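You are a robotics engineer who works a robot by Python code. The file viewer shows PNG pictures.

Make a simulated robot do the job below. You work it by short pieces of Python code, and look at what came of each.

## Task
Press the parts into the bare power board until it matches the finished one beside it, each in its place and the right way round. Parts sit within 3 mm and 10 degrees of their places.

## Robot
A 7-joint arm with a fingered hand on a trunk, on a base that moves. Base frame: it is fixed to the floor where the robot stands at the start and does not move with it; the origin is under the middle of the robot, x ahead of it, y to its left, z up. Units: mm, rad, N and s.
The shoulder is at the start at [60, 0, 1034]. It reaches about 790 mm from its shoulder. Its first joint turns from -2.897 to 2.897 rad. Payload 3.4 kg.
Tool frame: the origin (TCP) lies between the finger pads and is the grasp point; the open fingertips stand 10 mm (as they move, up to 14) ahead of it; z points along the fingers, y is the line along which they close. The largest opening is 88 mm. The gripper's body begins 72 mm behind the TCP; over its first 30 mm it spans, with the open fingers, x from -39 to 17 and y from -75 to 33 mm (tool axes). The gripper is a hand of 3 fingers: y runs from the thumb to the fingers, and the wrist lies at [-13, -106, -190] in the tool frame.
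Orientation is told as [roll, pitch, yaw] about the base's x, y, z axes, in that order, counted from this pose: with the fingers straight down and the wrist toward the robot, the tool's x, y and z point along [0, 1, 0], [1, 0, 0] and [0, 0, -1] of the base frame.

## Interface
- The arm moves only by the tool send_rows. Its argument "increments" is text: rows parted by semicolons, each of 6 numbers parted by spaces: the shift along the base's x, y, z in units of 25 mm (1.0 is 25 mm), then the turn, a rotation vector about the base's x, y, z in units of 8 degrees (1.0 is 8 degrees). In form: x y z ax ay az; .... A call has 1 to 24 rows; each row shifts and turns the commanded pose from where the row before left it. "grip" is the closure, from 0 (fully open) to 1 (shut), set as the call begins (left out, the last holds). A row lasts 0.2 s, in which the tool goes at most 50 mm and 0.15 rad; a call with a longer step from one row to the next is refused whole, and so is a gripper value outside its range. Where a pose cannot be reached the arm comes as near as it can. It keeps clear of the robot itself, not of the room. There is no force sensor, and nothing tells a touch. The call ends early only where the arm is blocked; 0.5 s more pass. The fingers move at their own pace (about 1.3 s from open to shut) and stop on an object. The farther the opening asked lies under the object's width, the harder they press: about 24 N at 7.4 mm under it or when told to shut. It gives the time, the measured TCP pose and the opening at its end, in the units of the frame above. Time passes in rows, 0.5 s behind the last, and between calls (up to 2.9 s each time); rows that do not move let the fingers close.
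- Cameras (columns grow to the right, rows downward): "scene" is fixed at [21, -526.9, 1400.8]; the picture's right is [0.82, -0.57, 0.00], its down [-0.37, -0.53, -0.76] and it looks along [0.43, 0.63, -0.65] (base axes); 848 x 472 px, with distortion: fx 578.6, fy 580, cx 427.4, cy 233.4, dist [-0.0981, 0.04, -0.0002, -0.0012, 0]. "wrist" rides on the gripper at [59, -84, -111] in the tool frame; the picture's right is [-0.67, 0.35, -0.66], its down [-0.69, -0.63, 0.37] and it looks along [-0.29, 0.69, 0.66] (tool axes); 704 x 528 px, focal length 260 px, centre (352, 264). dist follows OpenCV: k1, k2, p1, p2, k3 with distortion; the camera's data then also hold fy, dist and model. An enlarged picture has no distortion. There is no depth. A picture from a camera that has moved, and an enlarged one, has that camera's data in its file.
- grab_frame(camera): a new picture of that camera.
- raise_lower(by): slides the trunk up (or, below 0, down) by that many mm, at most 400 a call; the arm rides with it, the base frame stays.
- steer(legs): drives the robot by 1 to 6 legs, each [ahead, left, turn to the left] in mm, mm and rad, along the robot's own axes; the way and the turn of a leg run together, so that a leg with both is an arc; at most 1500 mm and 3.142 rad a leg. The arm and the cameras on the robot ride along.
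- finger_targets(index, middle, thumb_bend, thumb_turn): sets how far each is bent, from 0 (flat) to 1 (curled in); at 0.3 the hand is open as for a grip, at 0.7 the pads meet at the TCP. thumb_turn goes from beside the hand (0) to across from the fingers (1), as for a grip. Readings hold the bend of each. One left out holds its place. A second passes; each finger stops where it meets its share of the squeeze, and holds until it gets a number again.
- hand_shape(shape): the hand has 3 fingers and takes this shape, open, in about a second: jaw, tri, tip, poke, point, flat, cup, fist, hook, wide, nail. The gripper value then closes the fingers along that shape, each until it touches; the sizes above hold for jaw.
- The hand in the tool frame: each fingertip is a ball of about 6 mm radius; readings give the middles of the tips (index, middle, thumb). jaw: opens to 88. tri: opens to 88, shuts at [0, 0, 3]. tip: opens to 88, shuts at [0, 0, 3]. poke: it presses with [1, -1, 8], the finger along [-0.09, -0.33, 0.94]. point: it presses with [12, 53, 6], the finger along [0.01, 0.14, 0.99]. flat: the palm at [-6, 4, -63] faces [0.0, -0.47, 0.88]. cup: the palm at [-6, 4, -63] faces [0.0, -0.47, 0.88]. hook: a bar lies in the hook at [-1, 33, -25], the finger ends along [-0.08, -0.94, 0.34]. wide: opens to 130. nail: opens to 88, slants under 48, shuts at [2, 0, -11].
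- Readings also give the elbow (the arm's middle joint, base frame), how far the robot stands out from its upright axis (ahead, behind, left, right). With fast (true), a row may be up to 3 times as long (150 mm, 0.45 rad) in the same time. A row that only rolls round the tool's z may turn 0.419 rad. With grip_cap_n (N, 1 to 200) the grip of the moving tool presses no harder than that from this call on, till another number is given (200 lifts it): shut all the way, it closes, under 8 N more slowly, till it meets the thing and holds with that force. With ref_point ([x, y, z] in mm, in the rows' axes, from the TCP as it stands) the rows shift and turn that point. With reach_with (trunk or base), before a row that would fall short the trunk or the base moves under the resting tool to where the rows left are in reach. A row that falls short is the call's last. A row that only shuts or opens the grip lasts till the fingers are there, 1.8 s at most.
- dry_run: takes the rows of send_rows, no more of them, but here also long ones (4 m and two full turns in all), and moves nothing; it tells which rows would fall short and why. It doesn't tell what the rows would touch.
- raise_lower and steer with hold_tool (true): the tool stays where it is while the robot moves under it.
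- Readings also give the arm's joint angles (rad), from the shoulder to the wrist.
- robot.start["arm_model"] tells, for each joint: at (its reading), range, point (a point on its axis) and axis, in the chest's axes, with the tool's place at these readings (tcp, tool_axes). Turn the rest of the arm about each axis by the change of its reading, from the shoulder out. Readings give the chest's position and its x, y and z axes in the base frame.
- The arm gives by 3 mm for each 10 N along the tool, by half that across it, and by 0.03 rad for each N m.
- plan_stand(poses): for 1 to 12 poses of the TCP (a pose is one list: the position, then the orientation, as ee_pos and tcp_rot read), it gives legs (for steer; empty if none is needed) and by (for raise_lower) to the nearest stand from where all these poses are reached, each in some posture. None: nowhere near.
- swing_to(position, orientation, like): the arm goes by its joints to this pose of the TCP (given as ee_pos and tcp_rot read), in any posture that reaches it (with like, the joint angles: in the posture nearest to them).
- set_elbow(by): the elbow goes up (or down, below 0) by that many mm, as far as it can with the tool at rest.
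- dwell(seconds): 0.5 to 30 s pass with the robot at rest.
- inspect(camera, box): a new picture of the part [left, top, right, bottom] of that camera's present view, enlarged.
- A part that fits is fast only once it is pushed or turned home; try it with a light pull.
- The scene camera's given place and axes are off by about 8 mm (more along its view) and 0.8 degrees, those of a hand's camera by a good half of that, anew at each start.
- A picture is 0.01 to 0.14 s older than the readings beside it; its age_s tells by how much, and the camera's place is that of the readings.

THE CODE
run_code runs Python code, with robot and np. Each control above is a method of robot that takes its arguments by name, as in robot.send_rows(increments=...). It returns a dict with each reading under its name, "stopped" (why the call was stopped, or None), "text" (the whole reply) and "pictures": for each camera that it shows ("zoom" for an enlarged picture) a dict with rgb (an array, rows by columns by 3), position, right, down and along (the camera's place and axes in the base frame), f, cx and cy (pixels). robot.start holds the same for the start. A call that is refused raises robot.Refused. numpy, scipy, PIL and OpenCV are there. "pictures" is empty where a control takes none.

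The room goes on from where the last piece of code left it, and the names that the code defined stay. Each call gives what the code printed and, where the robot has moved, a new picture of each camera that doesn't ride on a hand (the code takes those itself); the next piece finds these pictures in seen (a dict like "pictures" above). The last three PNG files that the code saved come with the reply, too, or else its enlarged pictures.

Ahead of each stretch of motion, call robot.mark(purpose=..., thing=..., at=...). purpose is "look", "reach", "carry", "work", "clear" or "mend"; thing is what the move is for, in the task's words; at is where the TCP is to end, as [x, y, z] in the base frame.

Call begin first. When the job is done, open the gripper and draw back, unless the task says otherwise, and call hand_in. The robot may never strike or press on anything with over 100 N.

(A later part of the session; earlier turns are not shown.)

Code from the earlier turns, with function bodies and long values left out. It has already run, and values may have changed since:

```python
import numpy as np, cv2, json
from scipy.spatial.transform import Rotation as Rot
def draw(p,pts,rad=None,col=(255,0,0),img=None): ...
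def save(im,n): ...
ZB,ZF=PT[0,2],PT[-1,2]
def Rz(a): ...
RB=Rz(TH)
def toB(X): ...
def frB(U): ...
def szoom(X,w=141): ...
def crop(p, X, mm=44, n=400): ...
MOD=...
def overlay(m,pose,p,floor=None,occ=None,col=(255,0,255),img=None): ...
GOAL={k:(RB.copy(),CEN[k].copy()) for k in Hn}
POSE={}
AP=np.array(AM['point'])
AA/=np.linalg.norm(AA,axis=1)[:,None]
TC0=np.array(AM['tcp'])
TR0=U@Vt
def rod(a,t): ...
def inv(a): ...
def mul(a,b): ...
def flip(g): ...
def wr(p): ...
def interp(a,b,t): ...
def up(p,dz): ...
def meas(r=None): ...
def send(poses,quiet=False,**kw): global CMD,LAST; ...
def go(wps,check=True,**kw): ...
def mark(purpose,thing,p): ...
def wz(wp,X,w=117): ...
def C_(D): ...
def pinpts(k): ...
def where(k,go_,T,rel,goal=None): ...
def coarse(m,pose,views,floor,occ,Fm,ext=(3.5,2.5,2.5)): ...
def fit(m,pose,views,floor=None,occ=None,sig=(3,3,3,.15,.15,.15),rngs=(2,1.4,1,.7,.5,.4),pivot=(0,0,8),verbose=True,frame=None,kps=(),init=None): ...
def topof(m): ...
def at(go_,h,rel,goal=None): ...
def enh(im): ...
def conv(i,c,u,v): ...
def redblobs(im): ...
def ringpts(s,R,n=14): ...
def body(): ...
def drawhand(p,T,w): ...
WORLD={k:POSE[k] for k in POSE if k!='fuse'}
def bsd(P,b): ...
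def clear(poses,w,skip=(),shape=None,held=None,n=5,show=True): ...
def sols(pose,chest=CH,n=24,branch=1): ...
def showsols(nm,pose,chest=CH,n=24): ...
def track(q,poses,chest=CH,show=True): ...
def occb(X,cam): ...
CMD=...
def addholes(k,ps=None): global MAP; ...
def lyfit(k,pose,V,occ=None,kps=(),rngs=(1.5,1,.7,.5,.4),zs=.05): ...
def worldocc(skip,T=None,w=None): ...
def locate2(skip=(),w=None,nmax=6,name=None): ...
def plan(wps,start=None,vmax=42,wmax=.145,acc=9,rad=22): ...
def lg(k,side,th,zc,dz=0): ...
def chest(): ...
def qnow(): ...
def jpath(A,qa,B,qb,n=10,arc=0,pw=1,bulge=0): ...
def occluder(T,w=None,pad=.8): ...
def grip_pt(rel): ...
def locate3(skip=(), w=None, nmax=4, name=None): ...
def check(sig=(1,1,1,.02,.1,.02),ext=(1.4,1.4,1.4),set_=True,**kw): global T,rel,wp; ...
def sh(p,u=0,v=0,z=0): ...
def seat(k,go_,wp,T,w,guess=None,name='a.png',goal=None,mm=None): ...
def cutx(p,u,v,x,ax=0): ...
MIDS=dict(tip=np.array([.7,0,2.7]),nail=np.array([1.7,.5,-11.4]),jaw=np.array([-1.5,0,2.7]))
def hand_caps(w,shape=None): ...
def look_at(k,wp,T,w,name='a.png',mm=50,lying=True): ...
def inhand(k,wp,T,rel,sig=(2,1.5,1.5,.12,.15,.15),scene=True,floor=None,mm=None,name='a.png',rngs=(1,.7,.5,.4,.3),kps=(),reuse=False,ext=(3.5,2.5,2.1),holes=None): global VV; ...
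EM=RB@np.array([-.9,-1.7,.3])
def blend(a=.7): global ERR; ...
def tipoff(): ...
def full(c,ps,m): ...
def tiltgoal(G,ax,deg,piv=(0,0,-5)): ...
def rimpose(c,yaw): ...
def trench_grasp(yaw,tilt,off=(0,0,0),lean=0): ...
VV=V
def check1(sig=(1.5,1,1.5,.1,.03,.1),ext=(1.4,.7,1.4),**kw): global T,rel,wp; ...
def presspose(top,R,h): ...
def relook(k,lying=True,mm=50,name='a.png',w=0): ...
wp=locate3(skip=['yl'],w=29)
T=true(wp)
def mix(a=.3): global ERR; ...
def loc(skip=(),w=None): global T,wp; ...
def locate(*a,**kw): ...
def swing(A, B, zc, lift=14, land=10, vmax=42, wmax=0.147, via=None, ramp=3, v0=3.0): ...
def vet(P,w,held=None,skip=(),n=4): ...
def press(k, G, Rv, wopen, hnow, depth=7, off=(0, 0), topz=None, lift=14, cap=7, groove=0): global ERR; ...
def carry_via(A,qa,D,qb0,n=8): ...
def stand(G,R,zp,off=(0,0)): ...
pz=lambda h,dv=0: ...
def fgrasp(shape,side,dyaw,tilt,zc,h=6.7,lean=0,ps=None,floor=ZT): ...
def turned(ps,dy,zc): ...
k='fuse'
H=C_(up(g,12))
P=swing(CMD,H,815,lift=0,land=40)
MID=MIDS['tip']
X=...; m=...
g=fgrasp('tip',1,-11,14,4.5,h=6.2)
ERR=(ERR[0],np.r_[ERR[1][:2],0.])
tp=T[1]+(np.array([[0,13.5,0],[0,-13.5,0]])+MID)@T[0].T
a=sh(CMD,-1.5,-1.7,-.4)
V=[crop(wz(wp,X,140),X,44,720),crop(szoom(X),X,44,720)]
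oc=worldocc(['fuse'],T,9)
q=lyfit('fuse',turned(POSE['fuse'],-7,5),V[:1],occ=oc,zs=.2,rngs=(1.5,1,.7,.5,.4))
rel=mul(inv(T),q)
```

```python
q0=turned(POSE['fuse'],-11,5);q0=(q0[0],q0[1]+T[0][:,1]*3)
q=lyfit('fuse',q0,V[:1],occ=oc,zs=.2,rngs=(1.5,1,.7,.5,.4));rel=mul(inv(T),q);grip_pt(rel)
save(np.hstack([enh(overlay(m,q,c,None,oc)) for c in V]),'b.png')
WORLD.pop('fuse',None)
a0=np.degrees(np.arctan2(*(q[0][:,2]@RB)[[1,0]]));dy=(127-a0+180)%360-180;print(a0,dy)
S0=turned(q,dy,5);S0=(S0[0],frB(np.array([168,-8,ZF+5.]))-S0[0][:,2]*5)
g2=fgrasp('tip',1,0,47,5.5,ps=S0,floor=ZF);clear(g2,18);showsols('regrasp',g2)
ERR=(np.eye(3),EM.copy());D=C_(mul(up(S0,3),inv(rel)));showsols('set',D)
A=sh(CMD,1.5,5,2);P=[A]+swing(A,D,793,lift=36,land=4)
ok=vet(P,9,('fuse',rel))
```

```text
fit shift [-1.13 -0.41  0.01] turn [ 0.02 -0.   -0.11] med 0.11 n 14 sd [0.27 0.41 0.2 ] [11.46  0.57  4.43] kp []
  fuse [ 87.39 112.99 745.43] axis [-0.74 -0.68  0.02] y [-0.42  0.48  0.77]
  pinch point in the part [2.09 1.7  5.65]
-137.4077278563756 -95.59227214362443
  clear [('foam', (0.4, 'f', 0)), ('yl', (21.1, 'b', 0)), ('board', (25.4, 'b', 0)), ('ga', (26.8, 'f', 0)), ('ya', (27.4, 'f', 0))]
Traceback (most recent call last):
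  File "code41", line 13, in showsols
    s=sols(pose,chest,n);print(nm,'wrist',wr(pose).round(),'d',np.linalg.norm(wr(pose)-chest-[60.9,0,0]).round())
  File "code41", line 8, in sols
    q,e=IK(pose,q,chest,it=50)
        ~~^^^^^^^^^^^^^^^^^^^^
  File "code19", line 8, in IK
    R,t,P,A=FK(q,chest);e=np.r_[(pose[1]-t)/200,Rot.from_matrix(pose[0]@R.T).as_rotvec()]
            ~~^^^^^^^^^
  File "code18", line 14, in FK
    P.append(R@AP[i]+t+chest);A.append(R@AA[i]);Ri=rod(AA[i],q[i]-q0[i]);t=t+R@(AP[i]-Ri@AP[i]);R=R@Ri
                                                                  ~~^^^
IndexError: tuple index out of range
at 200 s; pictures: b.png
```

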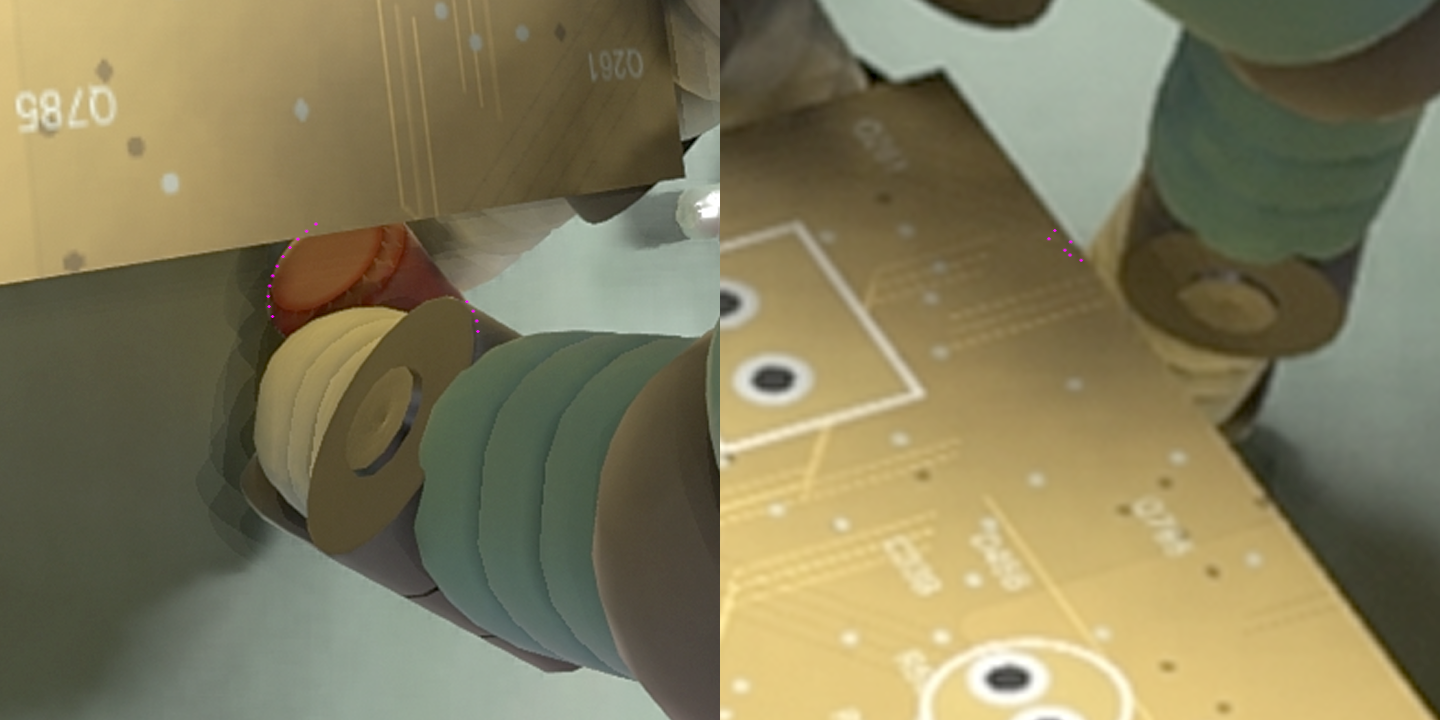

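```python
am=robot.start['arm_model']
q0=np.array(am['at'],float);Q0START=q0.copy()
def FK(q,chest=np.array([-1.4,0,1033.])):
    R=np.eye(3);t=np.zeros(3);P=[];A=[]
    for i in range(7):
        P.append(R@AP[i]+t+chest);A.append(R@AA[i]);Ri=rod(AA[i],q[i]-Q0START[i]);t=t+R@(AP[i]-Ri@AP[i]);R=R@Ri
    return R@TR0,R@TC0+t+chest,np.array(P),np.array(A)
print(FK(qnow(),chest())[1],meas()[1])
showsols('regrasp',g2)
ERR=(np.eye(3),EM.copy());D=C_(mul(up(S0,3),inv(rel)));showsols('set',D);print(qnow())
A=sh(CMD,1.5,5,2);P=[A]+swing(A,D,793,lift=36,land=4)
ok=vet(P,9,('fuse',rel))
```

```text
[473.98 176.9  750.34] [472.8 177.8 749.4]
regrasp wrist [384. 117. 923.] d 362.0
     [-0.11  0.77  0.25  2.03 -2.32  0.83  1.62] margin 0.54 elbow [ 263.   30. 1198.]
     [-0.4   0.75 -0.05  2.03  0.84 -0.7  -1.35] margin 0.54 elbow [ 247.   77. 1201.]
set wrist [428.  29. 976.] d 374.0
     [ 0.35  0.69  0.48  1.97 -2.39  0.21  1.7 ] margin 0.47 elbow [ 243.  -51. 1215.]
     [-0.1   0.63 -0.02  1.98 -0.47 -0.16 -0.  ] margin 0.59 elbow [ 240.   17. 1225.]
[ 0.2   1.01  0.48  1.53  0.38  0.83 -2.43]
  clear [('bench', (-0.1, 'p', 0)), ('board', (0.5, 'p', 0)), ('ya', (0.6, 'f', 13)), ('foam', (3.0, 'p', 10))]
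   end [ 0.44  0.72  0.58  1.98  0.87 -0.25 -1.61] margins [2.29 1.02 1.86 0.57 1.98 1.16 0.63] err 0.0 maxstep 0.1
  rows 23 max step 12.0 0.139 ok
at 200 s; pictures: scene
```

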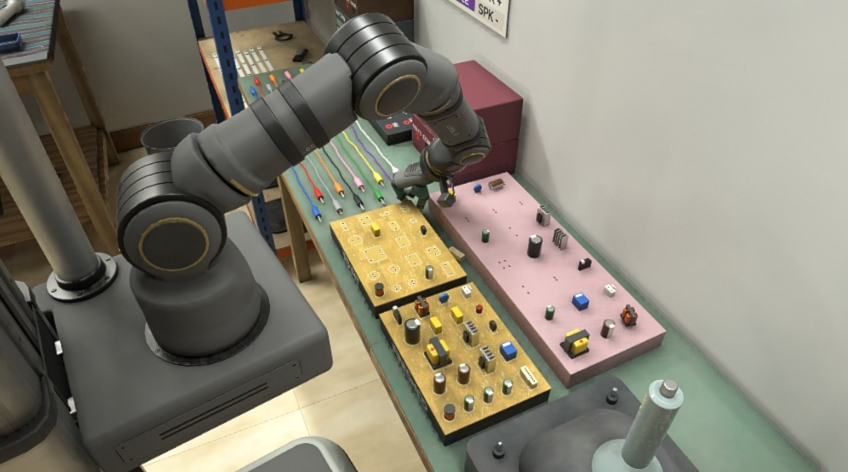

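```python
P=[A]+swing(A,D,805,lift=34,land=4)
if vet(P,9,('fuse',rel)):
    mark('mend','red fuse',D);r=send(P,grip_cap_n=3.5)
    loc();rel=inhand('fuse',wp,T,rel,sig=(1.5,1.5,1.5,.15,.15,.4),ext=(2.1,2.1,2.1));grip_pt(rel);pp=mul(T,rel);print(toB(pp[1]),pp[0].T@RB)
```

```text
clear [('bench', (-0.1, 'p', 0)), ('board', (0.5, 'p', 0)), ('foam', (3.1, 'p', 22)), ('ya', (8.2, 'p', 12))]
   end [ 0.42  0.71  0.56  1.98  0.84 -0.24 -1.57] margins [2.3  1.02 1.86 0.57 1.99 1.16 0.63] err 0.0 maxstep 0.1
  rows 23 max step 13.3 0.139 ok
t 205.3 stop None at [168.16  -7.76 788.8 ] off [ 1.84  1.8  -0.36] [-0.11 -0.23  0.01] w 6.9 
  tips [[1.3, 8.5, 3.8], [-6.7, -2.5, -44.5], [0.0, -9.2, 1.3]] q [0.576, 0.806, 0.752, 1.97, 1.002, -0.344, -1.845] chest [0.8, 0.6, 1033.0]
locate: holes 0 ['bcon', 'ga', 'ya', 'big', 'bdisc', 'hsb'] med 0.08 px None sd 0.19
true [168.29  -6.87 788.69] cmd-true [-1.96 -2.69  0.46]
  coarse [ 0.35  0.   -0.35] score 0.7
  fit shift [ 0.29  0.03 -0.32] turn [-0.14  2.17 -2.88] med 0.03 n 65 sd [0.3  0.44 0.24] [8.22 3.13 4.47] kp []
  pinch point in the part [1.99 1.51 5.28]
[172.   -10.45 783.19] [[-0.57 -0.52  0.64]
 [ 0.52  0.38  0.77]
 [-0.64  0.77  0.05]]
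at 205 s; pictures: scene, a.png
```

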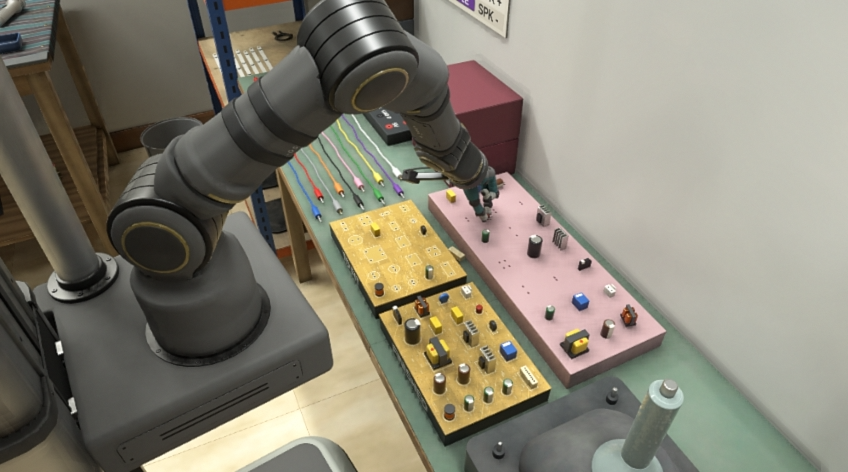

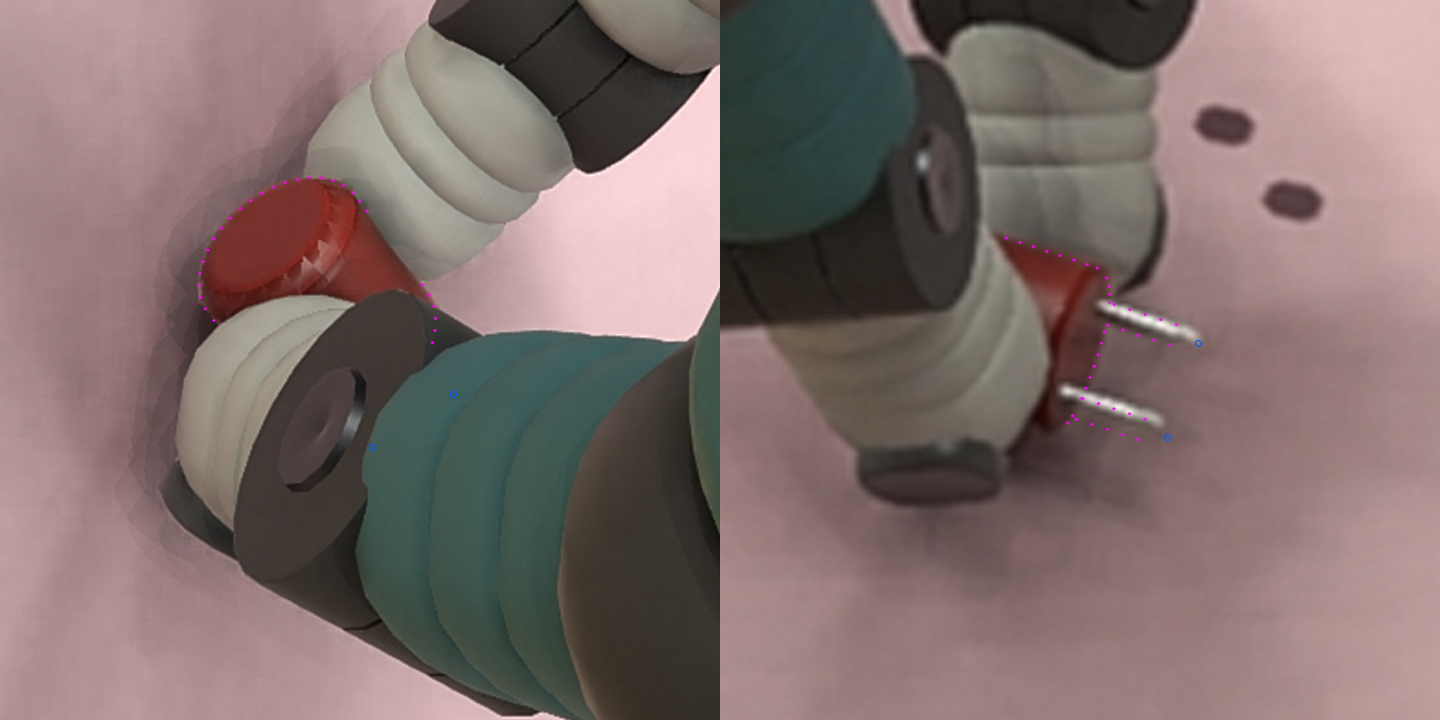

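```python
rel=inhand('fuse',wp,T,rel,sig=(1.5,1.5,1.5,.4,.15,.4),reuse=True,kps=[(1,(0,2.75,-6),478,340),(1,(0,-2.75,-6),445,424)],name='b.png');pp=mul(T,rel);print(toB(pp[1]),pp[0].T@RB)
c_=pp[1]+pp[0][:,2]*5;dz=ZF+5.1-c_[2];print(dz)
S0=up(pp,dz);mix(.6)
g2=fgrasp('tip',1,0,47,5.3,ps=S0,floor=ZF,h=7.2)
mark('mend','red fuse',g2)
r=send([up(CMD,dz*.6),up(CMD,dz)],quiet=True)
A=CMD;B=C_(g2)
P=[A,up(A,.5)]+[up(interp(A,B,t),1.2*np.sin(np.pi*t)) for t in (.1,.32,.56,.8,.96,1)]
r=send(P,grip=1-17/88)
loc(w=17);print((T[1]-g2[1])@g2[0])
POSE['fuse']=S0;X=S0[1]+S0[0][:,2]*3;V=[crop(wz(wp,X),X,36,720),crop(szoom(X),X,36,720)];oc=worldocc(['fuse'],T,17)
ini=coarse(m,S0,V,None,oc,RB,(2.5,2.5,.1));q=lyfit('fuse',ini,V,occ=oc,zs=.2,rngs=(1.5,1,.7,.5,.4));grip_pt(mul(inv(T),q))
save(np.hstack([enh(overlay(m,q,c,None,oc)) for c in V]),'a.png')
```

```text
fit shift [ 0.25  0.92 -0.16] turn [22.01 -3.96 -5.79] med 0.04 n 74 sd [0.09 0.19 0.13] [3.17 1.03 1.76] kp [ 0.04 -0.03 -0.03  0.04]
[171.86 -10.44 783.54] [[-0.35 -0.29  0.89]
 [ 0.69  0.56  0.46]
 [-0.63  0.77  0.  ]]
-3.030717887676701
t 208.7 stop None at [168.14  -4.33 785.4 ] off [2.13 3.15 0.04] [0.18 0.12 0.04] w 17.9 
  tips [[-0.2, 14.9, 4.3], [-7.4, -2.8, -39.6], [0.3, -15.1, 2.7]] q [0.316, 0.908, 0.682, 2.051, 0.703, -0.998, -1.772] chest [0.8, 0.7, 1033.2]
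locate: holes 0 ['bcon', 'ya', 'ga', 'bdisc', 'big', 'brl'] med 0.08 px None sd 0.19
true [167.76  -4.41 785.41] cmd-true [-1.75 -3.06 -0.05]
[-0.01  0.65 -0.64]
  coarse [-1.45 -1.8  -0.1 ] score 0.76
  fit shift [ 0.04  0.13 -0.09] turn [ 2.68 -0.    2.28] med 0.06 n 82 sd [0.1  0.13 0.09] [4.64 0.56 1.32] kp []
  fuse [170.53 -12.08 780.31] axis [-0.66  0.75  0.  ] y [0.68 0.6  0.41]
  pinch point in the part [1.26 3.82 6.1 ]
at 209 s; pictures: scene, b.png, a.png
```

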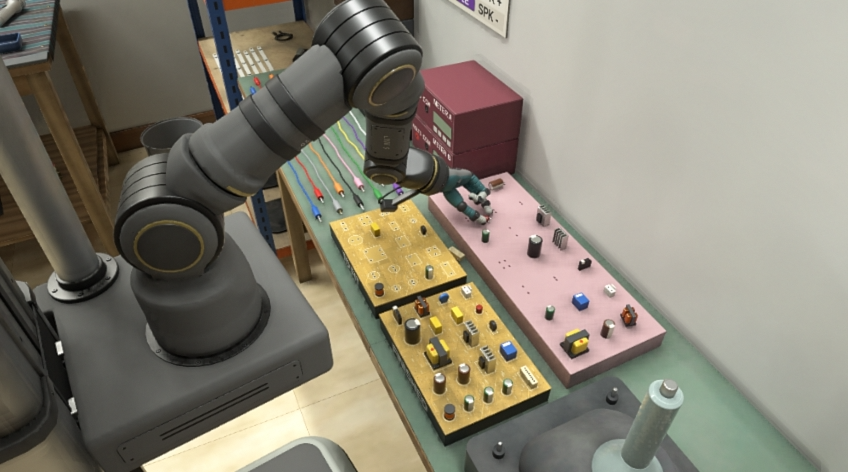

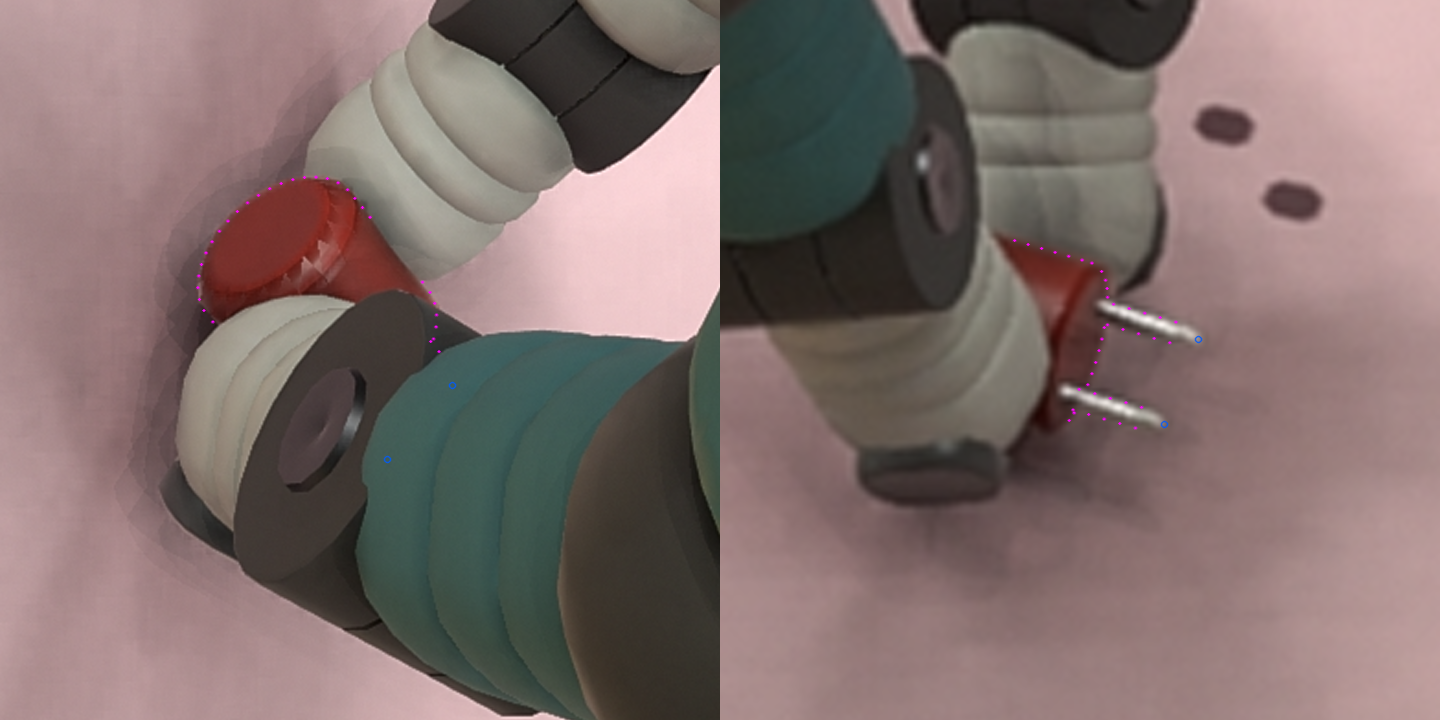

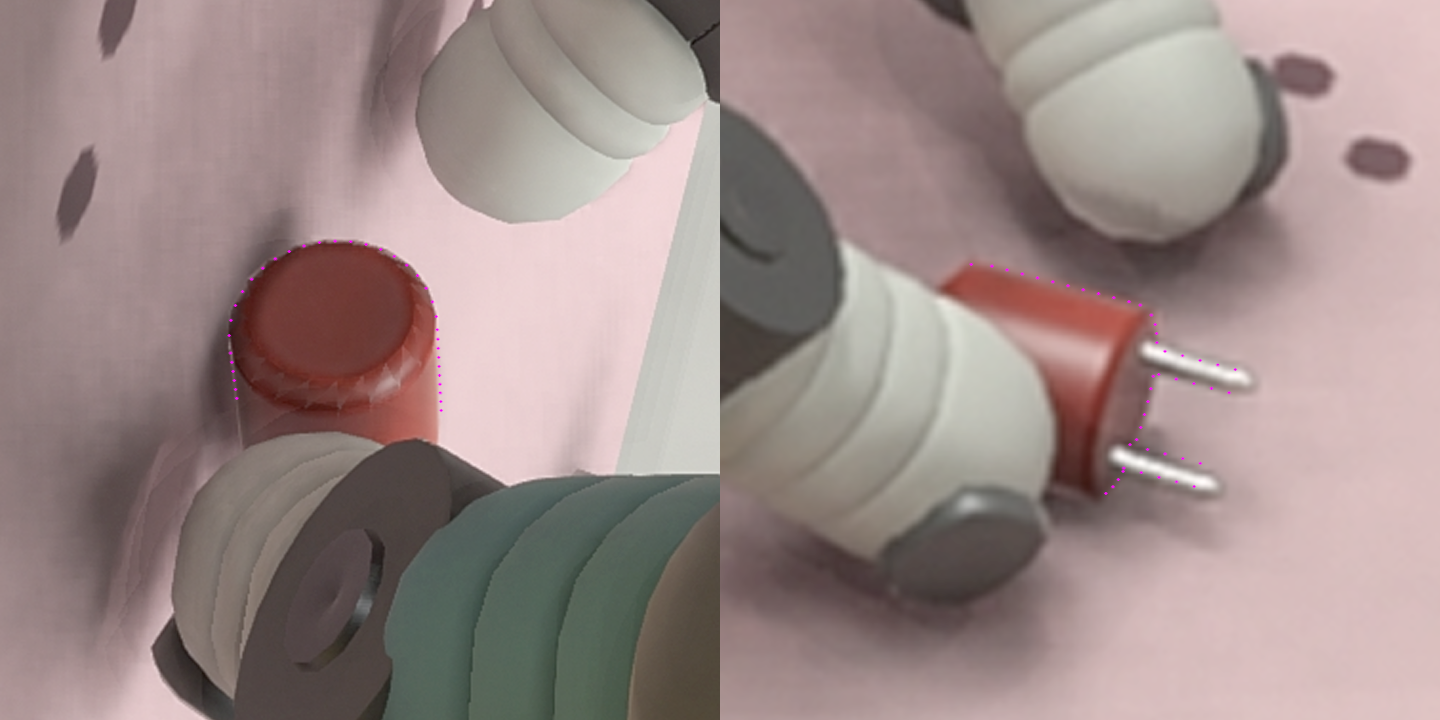

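```python
POSE['fuse']=q;g=fgrasp('tip',1,0,47,5.5,floor=ZF,h=6.1);mix(.8)
d_=(g[1]-T[1]);print(d_@g[0]);B=C_(g);print((B[1]-CMD[1])@RB)
send([up(B,1),B],quiet=True);r=send([B]*3,grip=1,grip_cap_n=4)
loc(w=9);print((T[1]-g[1])@g[0])
rel=inhand('fuse',wp,T,mul(inv(T),q),sig=(1.5,1.5,1.5,.15,.15,.2),ext=(1.4,2.1,1.4));grip_pt(rel);pp=mul(T,rel);print(toB(pp[1]),pp[0].T@RB)
```

```text
[ 0.74 -3.02  1.47]
[-1.71 -2.16 -1.48]
t 210.7 stop None at [165.    -8.86 783.6 ] off [ 0.69  0.78 -0.28] [ 0.04 -0.09 -0.07] w 3.6 
  tips [[1.2, 7.1, 4.0], [-7.2, -3.4, -43.9], [-0.3, -10.7, 3.1]] q [0.332, 0.899, 0.672, 2.08, 0.642, -0.986, -1.754] chest [0.6, 0.8, 1033.2]
locate: holes 0 ['bcon', 'ya', 'ga', 'bdisc', 'big', 'brl'] med 0.07 px None sd 0.19
true [165.62  -7.85 784.79] cmd-true [-1.31 -1.8  -0.9 ]
[-1.06 -0.86 -0.21]
  coarse [-0.35 -1.75  0.35] score 0.72
  fit shift [-0.3  -1.93  0.26] turn [-3.38  1.22 -2.32] med 0.05 n 72 sd [0.13 0.3  0.35] [3.97 3.14 4.3 ] kp []
  pinch point in the part [1.41 1.85 5.18]
[169.54 -13.33 780.26] [[-0.28 -0.32  0.91]
 [ 0.64  0.64  0.42]
 [-0.72  0.7   0.02]]
at 211 s; pictures: scene, a.png
```

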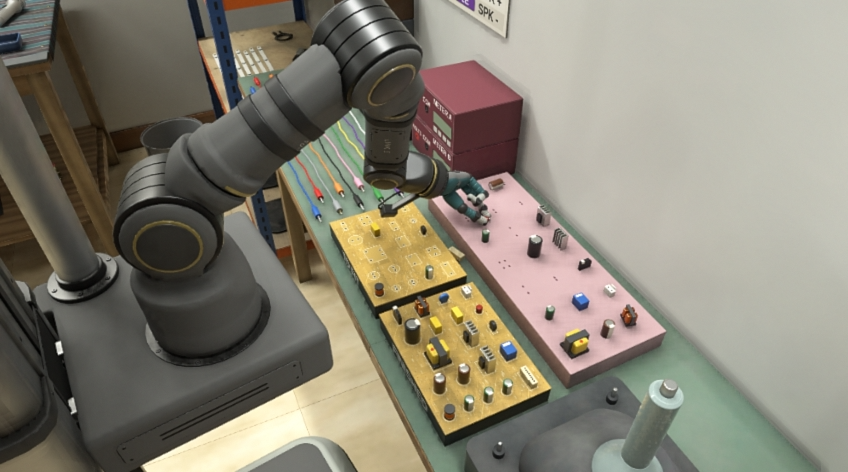

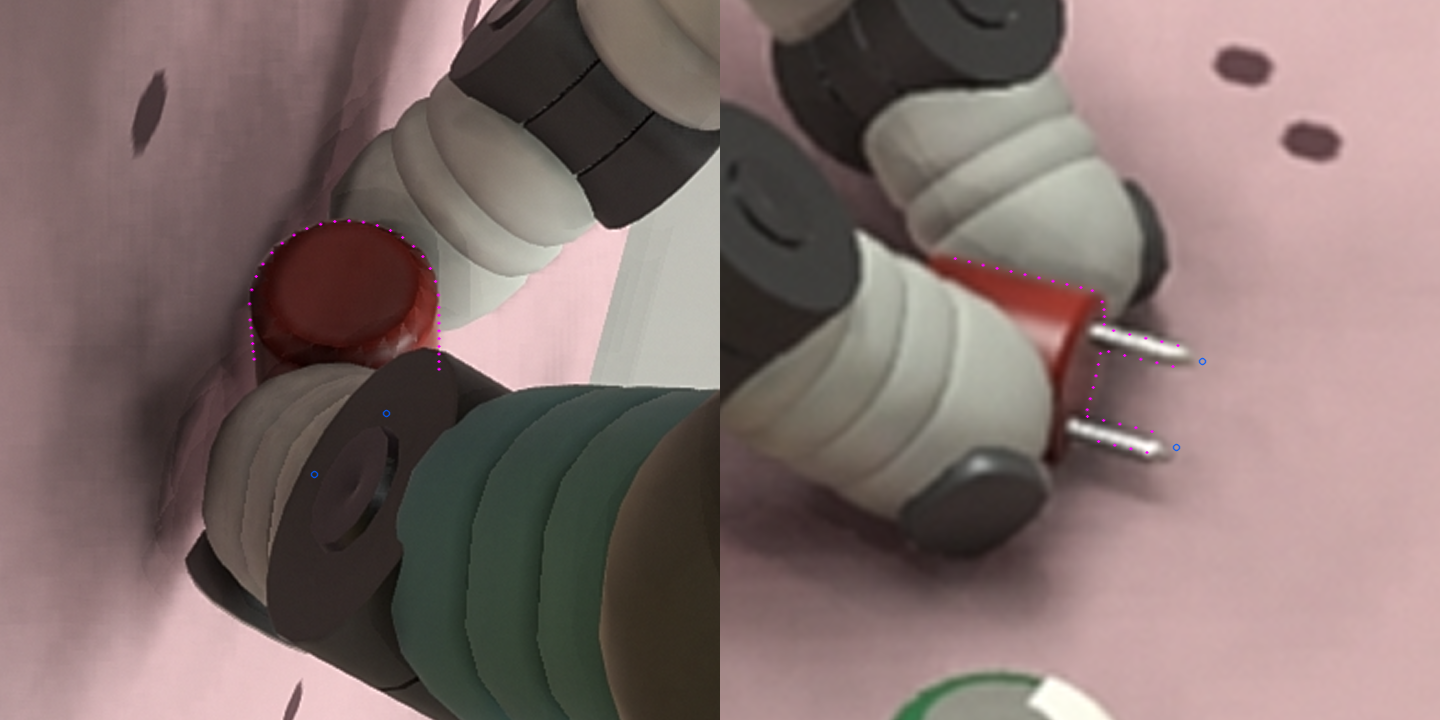

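```python
kp=[(1,(0,2.75,-6),475,359),(1,(0,-2.75,-6),452,454),(1,(0,2.75,0),374,330),(1,(0,-2.75,0),351,425)]
rel=inhand('fuse',wp,T,rel,sig=(1.5,1.5,1.5,.4,.15,.4),reuse=True,kps=kp,name='b.png');pp=mul(T,rel);print(toB(pp[1]),pp[0].T@RB);grip_pt(rel)
for GG in (GOAL['fuse'],flip(GOAL['fuse'])):
    D=mul(up(GG,2.5),inv(rel));print('z',(D[0][:,2]@RB).round(2),'y',(D[0][:,1]@RB).round(2),'d',np.linalg.norm(wr(D)-[60,0,1034]).round(),clear(D,16,skip=['fuse'],n=4,show=False));showsols('ins',D)
```

```text
fit shift [-0.24 -1.08 -0.33] turn [-14.13  -1.95  21.81] med 0.07 n 80 sd [0.08 0.25 0.07] [4.22 2.38 4.97] kp [ 0.08 -0.11  0.02 -0.03 -0.04  0.1  -0.09  0.18]
[169.14 -13.62 780.65] [[-0.59 -0.5   0.63]
 [ 0.46  0.43  0.77]
 [-0.66  0.75 -0.03]]
  pinch point in the part [0.33 2.23 5.12]
z [-0.45 -0.54 -0.72] y [-0.77  0.64  0.01] d 591.0 [('meter', (-19.9, 'b', 0)), ('board', (0.7, 'f', 0)), ('ntc', (19.5, 'f', 0)), ('foam', (21.0, 'f', 0))]
ins wrist [618. 144. 906.] d 591.0
z [ 0.45  0.54 -0.72] y [ 0.77 -0.64  0.01] d 260.0 [('ntc', (-1.1, 'f', 0)), ('board', (0.7, 'f', 0)), ('yl', (21.7, 'f', 0)), ('bench', (30.7, 'f', 0))]
ins wrist [260. 107. 906.] d 260.0
     [-0.47  0.67  0.02  2.46 -2.55  0.97 -2.15] margin 0.11 elbow [ 229.   86. 1216.]
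     [-0.47  0.68  0.02  2.46  0.6  -0.97  0.99] margin 0.11 elbow [ 228.   87. 1216.]
at 211 s; pictures: b.png
```

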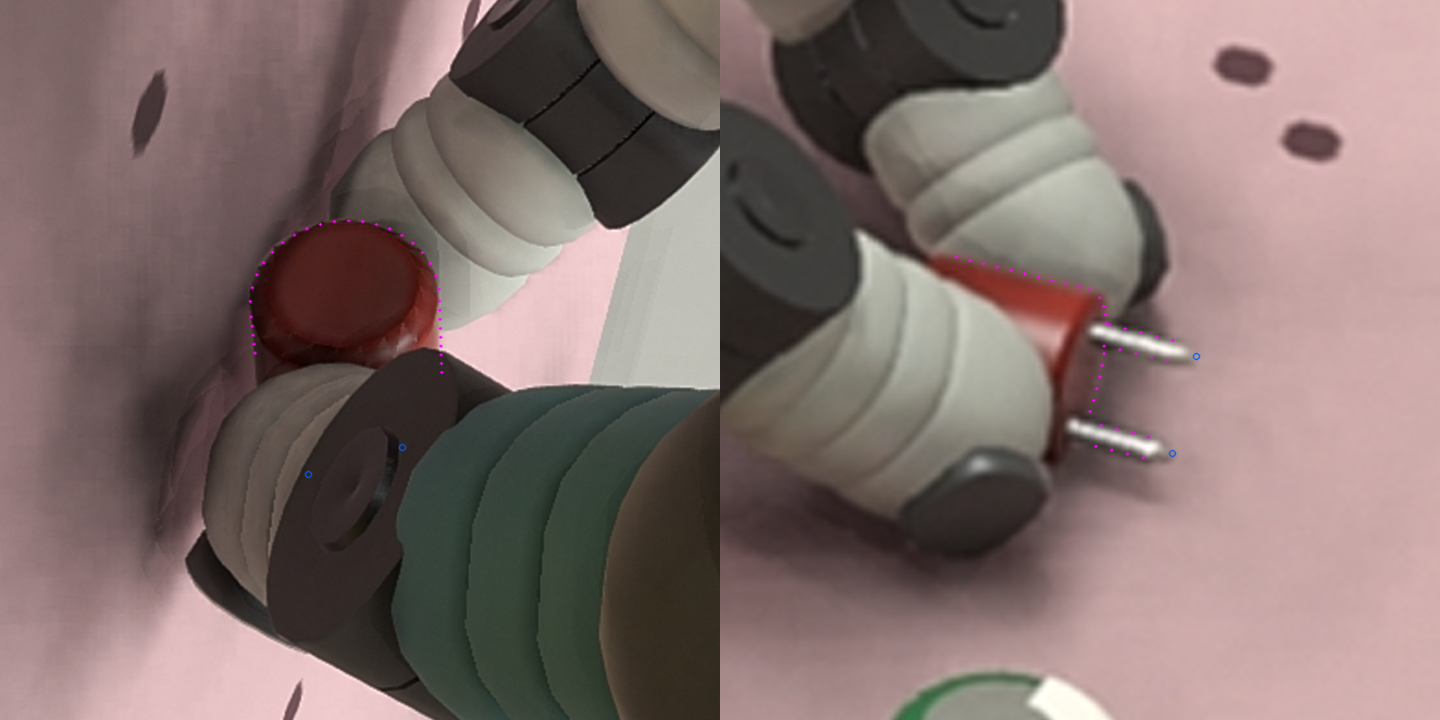

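```python
POSE['fuse']=pp;yv=T[0][:,1].copy();yv[2]=0;A=CMD
mv=lambda s,z:(A[0],A[1]+yv*s+[0,0,z])
send([mv(0,.5),mv(1.5,1.2),mv(3.5,1.2),mv(4.6,.6)],grip=1-14/88,quiet=True)
r=send([mv(4.6,0)]*3,grip=1,grip_cap_n=4)
loc(w=9)
rel=inhand('fuse',wp,T,(rel[0]@Rz(np.radians(25)),rel[1]),sig=(1.5,1.5,1.5,.2,.15,.2),ext=(1.4,2.1,1.4));grip_pt(rel);pp=mul(T,rel);print(toB(pp[1]),pp[0].T@RB)
```

```text
t 214.2 stop None at [167.38  -4.65 783.6 ] off [-0.37  1.95 -0.28] [ 0.08 -0.13 -0.07] w 0.1 
  tips [[0.1, 8.6, 3.4], [-6.4, -2.6, -43.4], [-1.6, -8.5, 3.4]] q [0.319, 0.906, 0.67, 2.061, 0.651, -0.984, -1.761] chest [0.5, 0.8, 1033.2]
locate: holes 0 ['bcon', 'ya', 'ga', 'bdisc', 'big', 'brl'] med 0.07 px None sd 0.19
true [168.62  -3.81 784.47] cmd-true [-0.88 -2.78 -0.59]
  coarse [-0.35  0.7  -1.05] score 0.58
  fit shift [-0.16  0.8  -1.03] turn [-2.81  0.88 -2.37] med 0.06 n 59 sd [0.18 0.42 0.36] [7.04 4.06 7.47] kp []
  pinch point in the part [0.86 0.77 4.52]
[172.6   -8.37 781.07] [[-0.32 -0.3   0.9 ]
 [ 0.63  0.64  0.43]
 [-0.71  0.71 -0.01]]
at 214 s; pictures: scene, a.png
```

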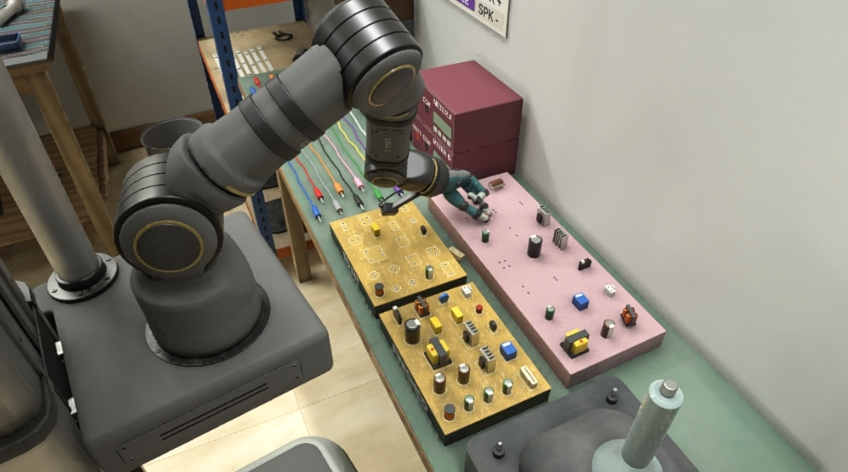

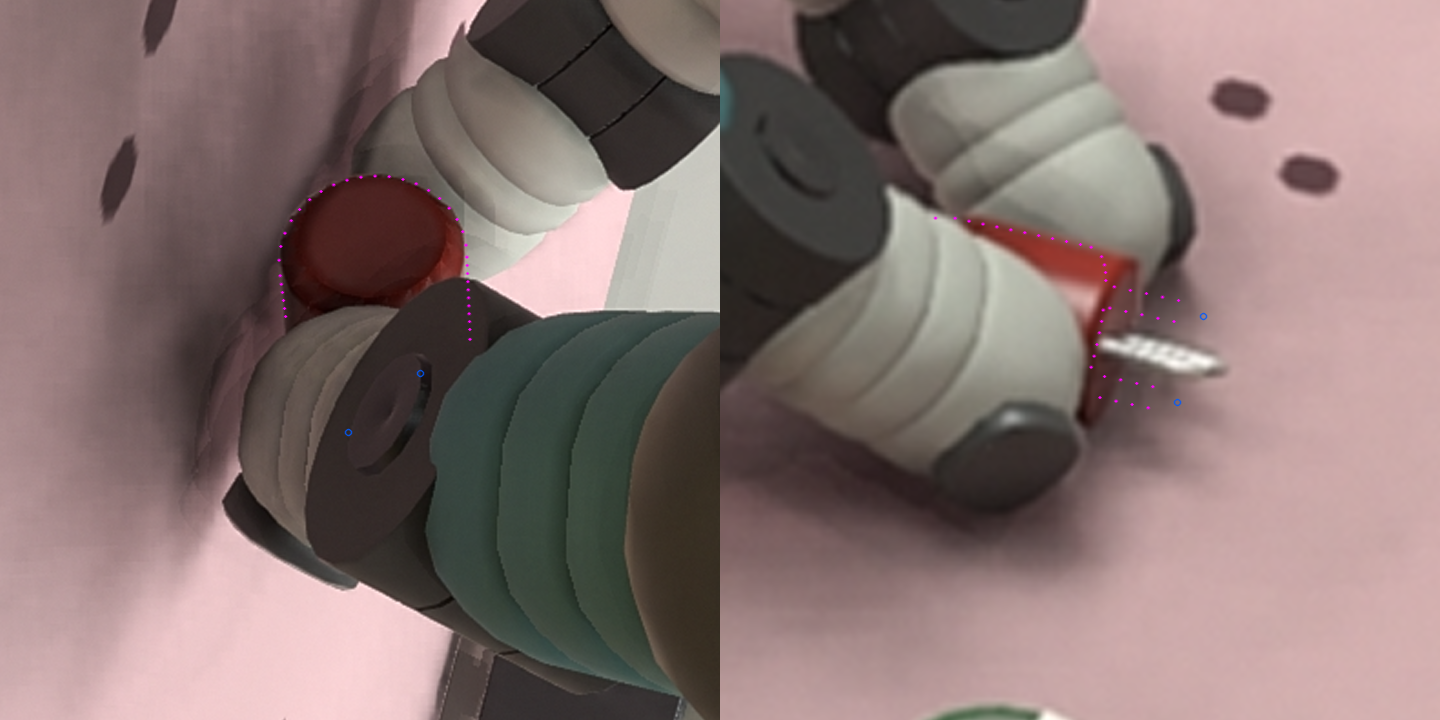

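```python
c=VV[1];sub=cv2.resize(c['rgb'][230:450,340:560],None,fx=4,fy=4,interpolation=cv2.INTER_CUBIC);save(sub,'a.png')
```

```text
at 214 s; pictures: a.png
```

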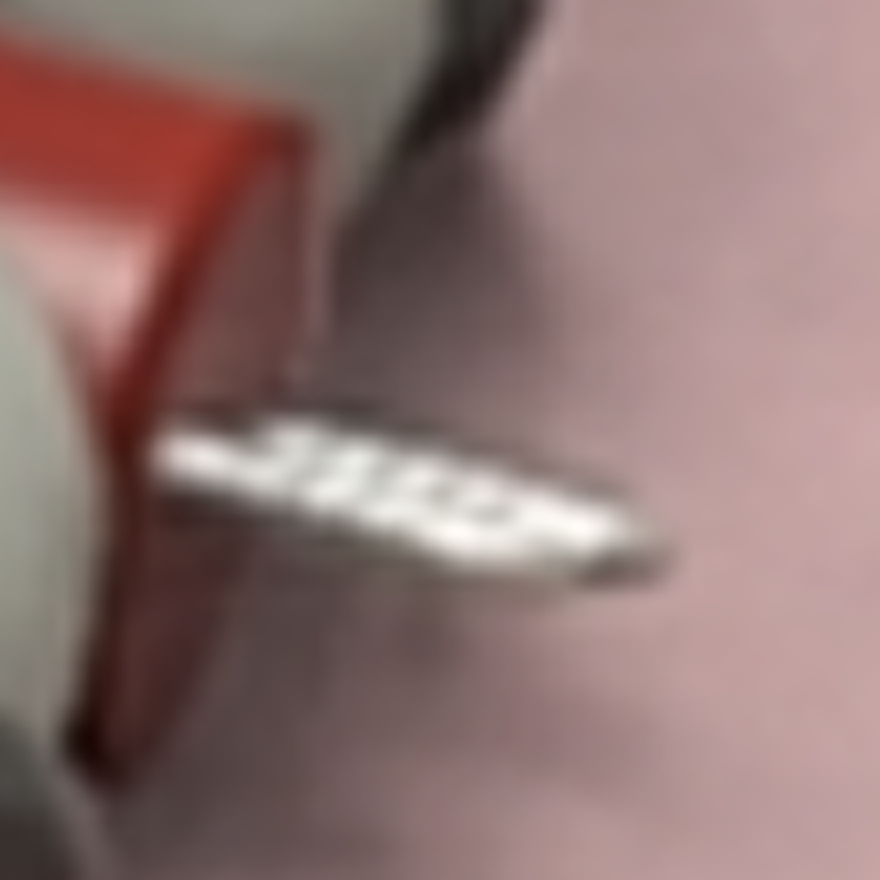

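```python
kp=[(1,(0,2.75,-6),507,370),(1,(0,-2.75,-6),481,375.5),(1,(0,2.75,0),404,340),(1,(0,-2.75,0),379,345.5)]
rel=inhand('fuse',wp,T,(rel[0]@Rz(np.radians(52)),rel[1]),sig=(2,1.5,2,.3,.15,.3),reuse=True,kps=kp,name='b.png');pp=mul(T,rel);print(toB(pp[1]),pp[0].T@RB);grip_pt(rel)
for GG in (GOAL['fuse'],flip(GOAL['fuse'])):
    D=mul(up(GG,2.5),inv(rel));print('z',(D[0][:,2]@RB).round(2),'y',(D[0][:,1]@RB).round(2),'d',np.linalg.norm(wr(D)-[60,0,1034]).round(),clear(D,15,skip=['fuse'],n=4,show=False));showsols('ins',D)
```

```text
fit shift [-0.59  0.98  1.38] turn [ 8.04 -0.31 -1.54] med 0.05 n 78 sd [0.08 0.12 0.07] [1.08 0.77 1.12] kp [-0.06 -0.05  0.02 -0.05 -0.    0.11 -0.01  0.11]
[173.88  -9.1  780.63] [[ 0.41  0.36  0.84]
 [ 0.65  0.54 -0.54]
 [-0.64  0.76 -0.02]]
  pinch point in the part [ 1.02 -1.34  5.9 ]
z [-0.57  0.39 -0.72] y [0.54 0.84 0.03] d 436.0 [('ntc', (0.7, 'f', 0)), ('board', (1.2, 'f', 0)), ('foam', (16.4, 'f', 0)), ('ya', (23.8, 'f', 0))]
ins wrist [473. -52. 906.] d 436.0
     [ 0.19  0.95  0.08  1.67  1.09  1.08 -1.55] margin 0.9 elbow [ 288.  -42. 1158.]
     [ 0.03  0.95 -0.11  1.67 -1.92 -1.18  1.54] margin 0.83 elbow [ 292.  -12. 1157.]
z [ 0.57 -0.39 -0.72] y [-0.54 -0.84  0.03] d 477.0 [('board', (1.2, 'f', 0)), ('ntc', (16.8, 'f', 0)), ('yl', (17.5, 'f', 0)), ('bench', (31.2, 'f', 0))]
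ins wrist [405. 303. 906.] d 477.0
     [-0.58  1.07  0.19  1.43 -0.82  1.53 -2.56] margin 0.45 elbow [ 260.  140. 1130.]
     [-0.58  1.07  0.2   1.43  2.32 -1.53  0.59] margin 0.48 elbow [ 261.  139. 1130.]
at 214 s; pictures: b.png
```

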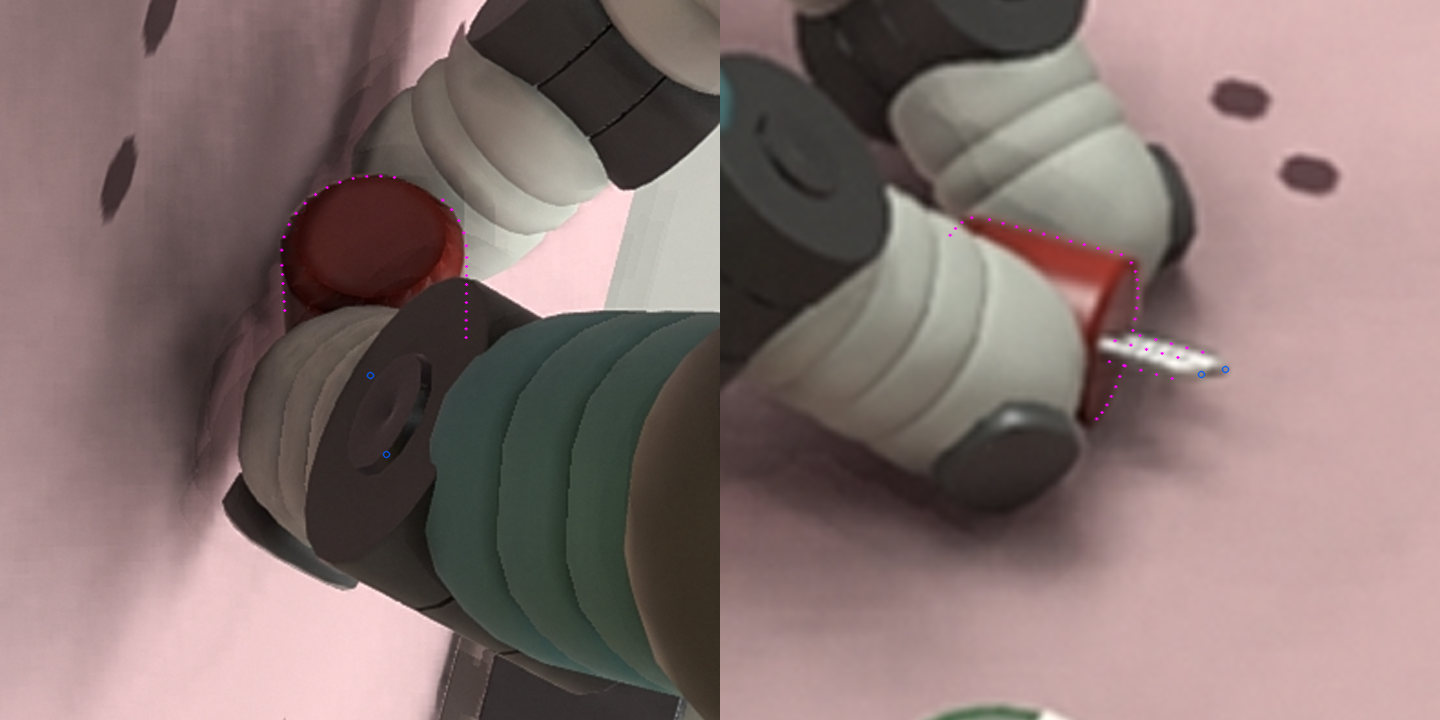

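```python
GL=flip(GOAL['fuse']);assert (mul(GL,inv(rel))[0][:,2]@RB)[0]>0
ERR=(np.eye(3),RB@np.array([-1.4,-2.5,0]));D=at(None,8.6,rel,GL);rel_old=rel
print(np.degrees(Rot.from_matrix(D[0]@CMD[0].T).magnitude()))
P=swing(CMD,D,808,lift=10,land=4)
if vet(P,9,('fuse',rel)):
    mark('carry','red fuse',D);r=send(P,grip_cap_n=3.5)
    d=check(sig=(1,.7,1,.025,.06,.03),ext=(1.05,.7,1.05));print(tipoff());where(k,None,T,rel_old,GL)
```

```text
168.10579878844854
  clear [('foam', (0.6, 'p', 0)), ('board', (2.0, 'p', 27)), ('ntc', (17.5, 'f', 27)), ('yl', (20.6, 'b', 0))]
   end [-0.5   1.05  0.3   1.47  2.24 -1.57  0.63] margins [2.28 1.01 1.83 0.45 0.61 0.39 1.24] err 0.0 maxstep 0.18
  rows 28 max step 13.1 0.147 ok
t 221.4 stop None at [ 55.04  52.34 786.1 ] off [ 2.21  1.67 -0.39] [-0.04  0.06 -0.13] w 0.1 
  tips [[0.6, 7.5, 4.2], [-7.3, -3.4, -45.1], [-0.1, -9.9, 2.8]] q [-0.349, 1.124, 0.511, 1.445, 2.086, -1.679, 0.689] chest [0.7, 0.1, 1035.0]
locate: holes 29 ['bdisc', 'ya', 'ntc', 'ga'] med 0.08 px 0.38 sd 0.05
true [ 56.27  54.44 785.96] cmd-true [-3.44 -3.76  0.53] [ 0.01 -0.14  0.06] meas-true [-1.23 -2.09  0.14]
  coarse [0.7  0.   1.05] score 0.79
  fit shift [ 0.59 -0.09  1.08] turn [ 0.08  0.2  -0.11] med 0.04 n 65 sd [0.1  0.12 0.09] [1.41 1.36 1.68] kp []
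  pinch point in the part [ 2.05 -1.91  6.28]
  part from goal: shift [-3.07 -0.68  7.69] turn [0.13 0.02 0.08] pin tips off [[-3.07, -0.66, 7.7], [-3.06, -0.66, 7.69]]
[3.07 0.66 7.69]
  part from goal: shift [-2.02 -1.26  8.07] turn [ 0.01 -0.14 -0.06] pin tips off [[-2.0, -1.26, 8.07], [-2.01, -1.26, 8.06]]
at 221 s; pictures: scene, a.png
```

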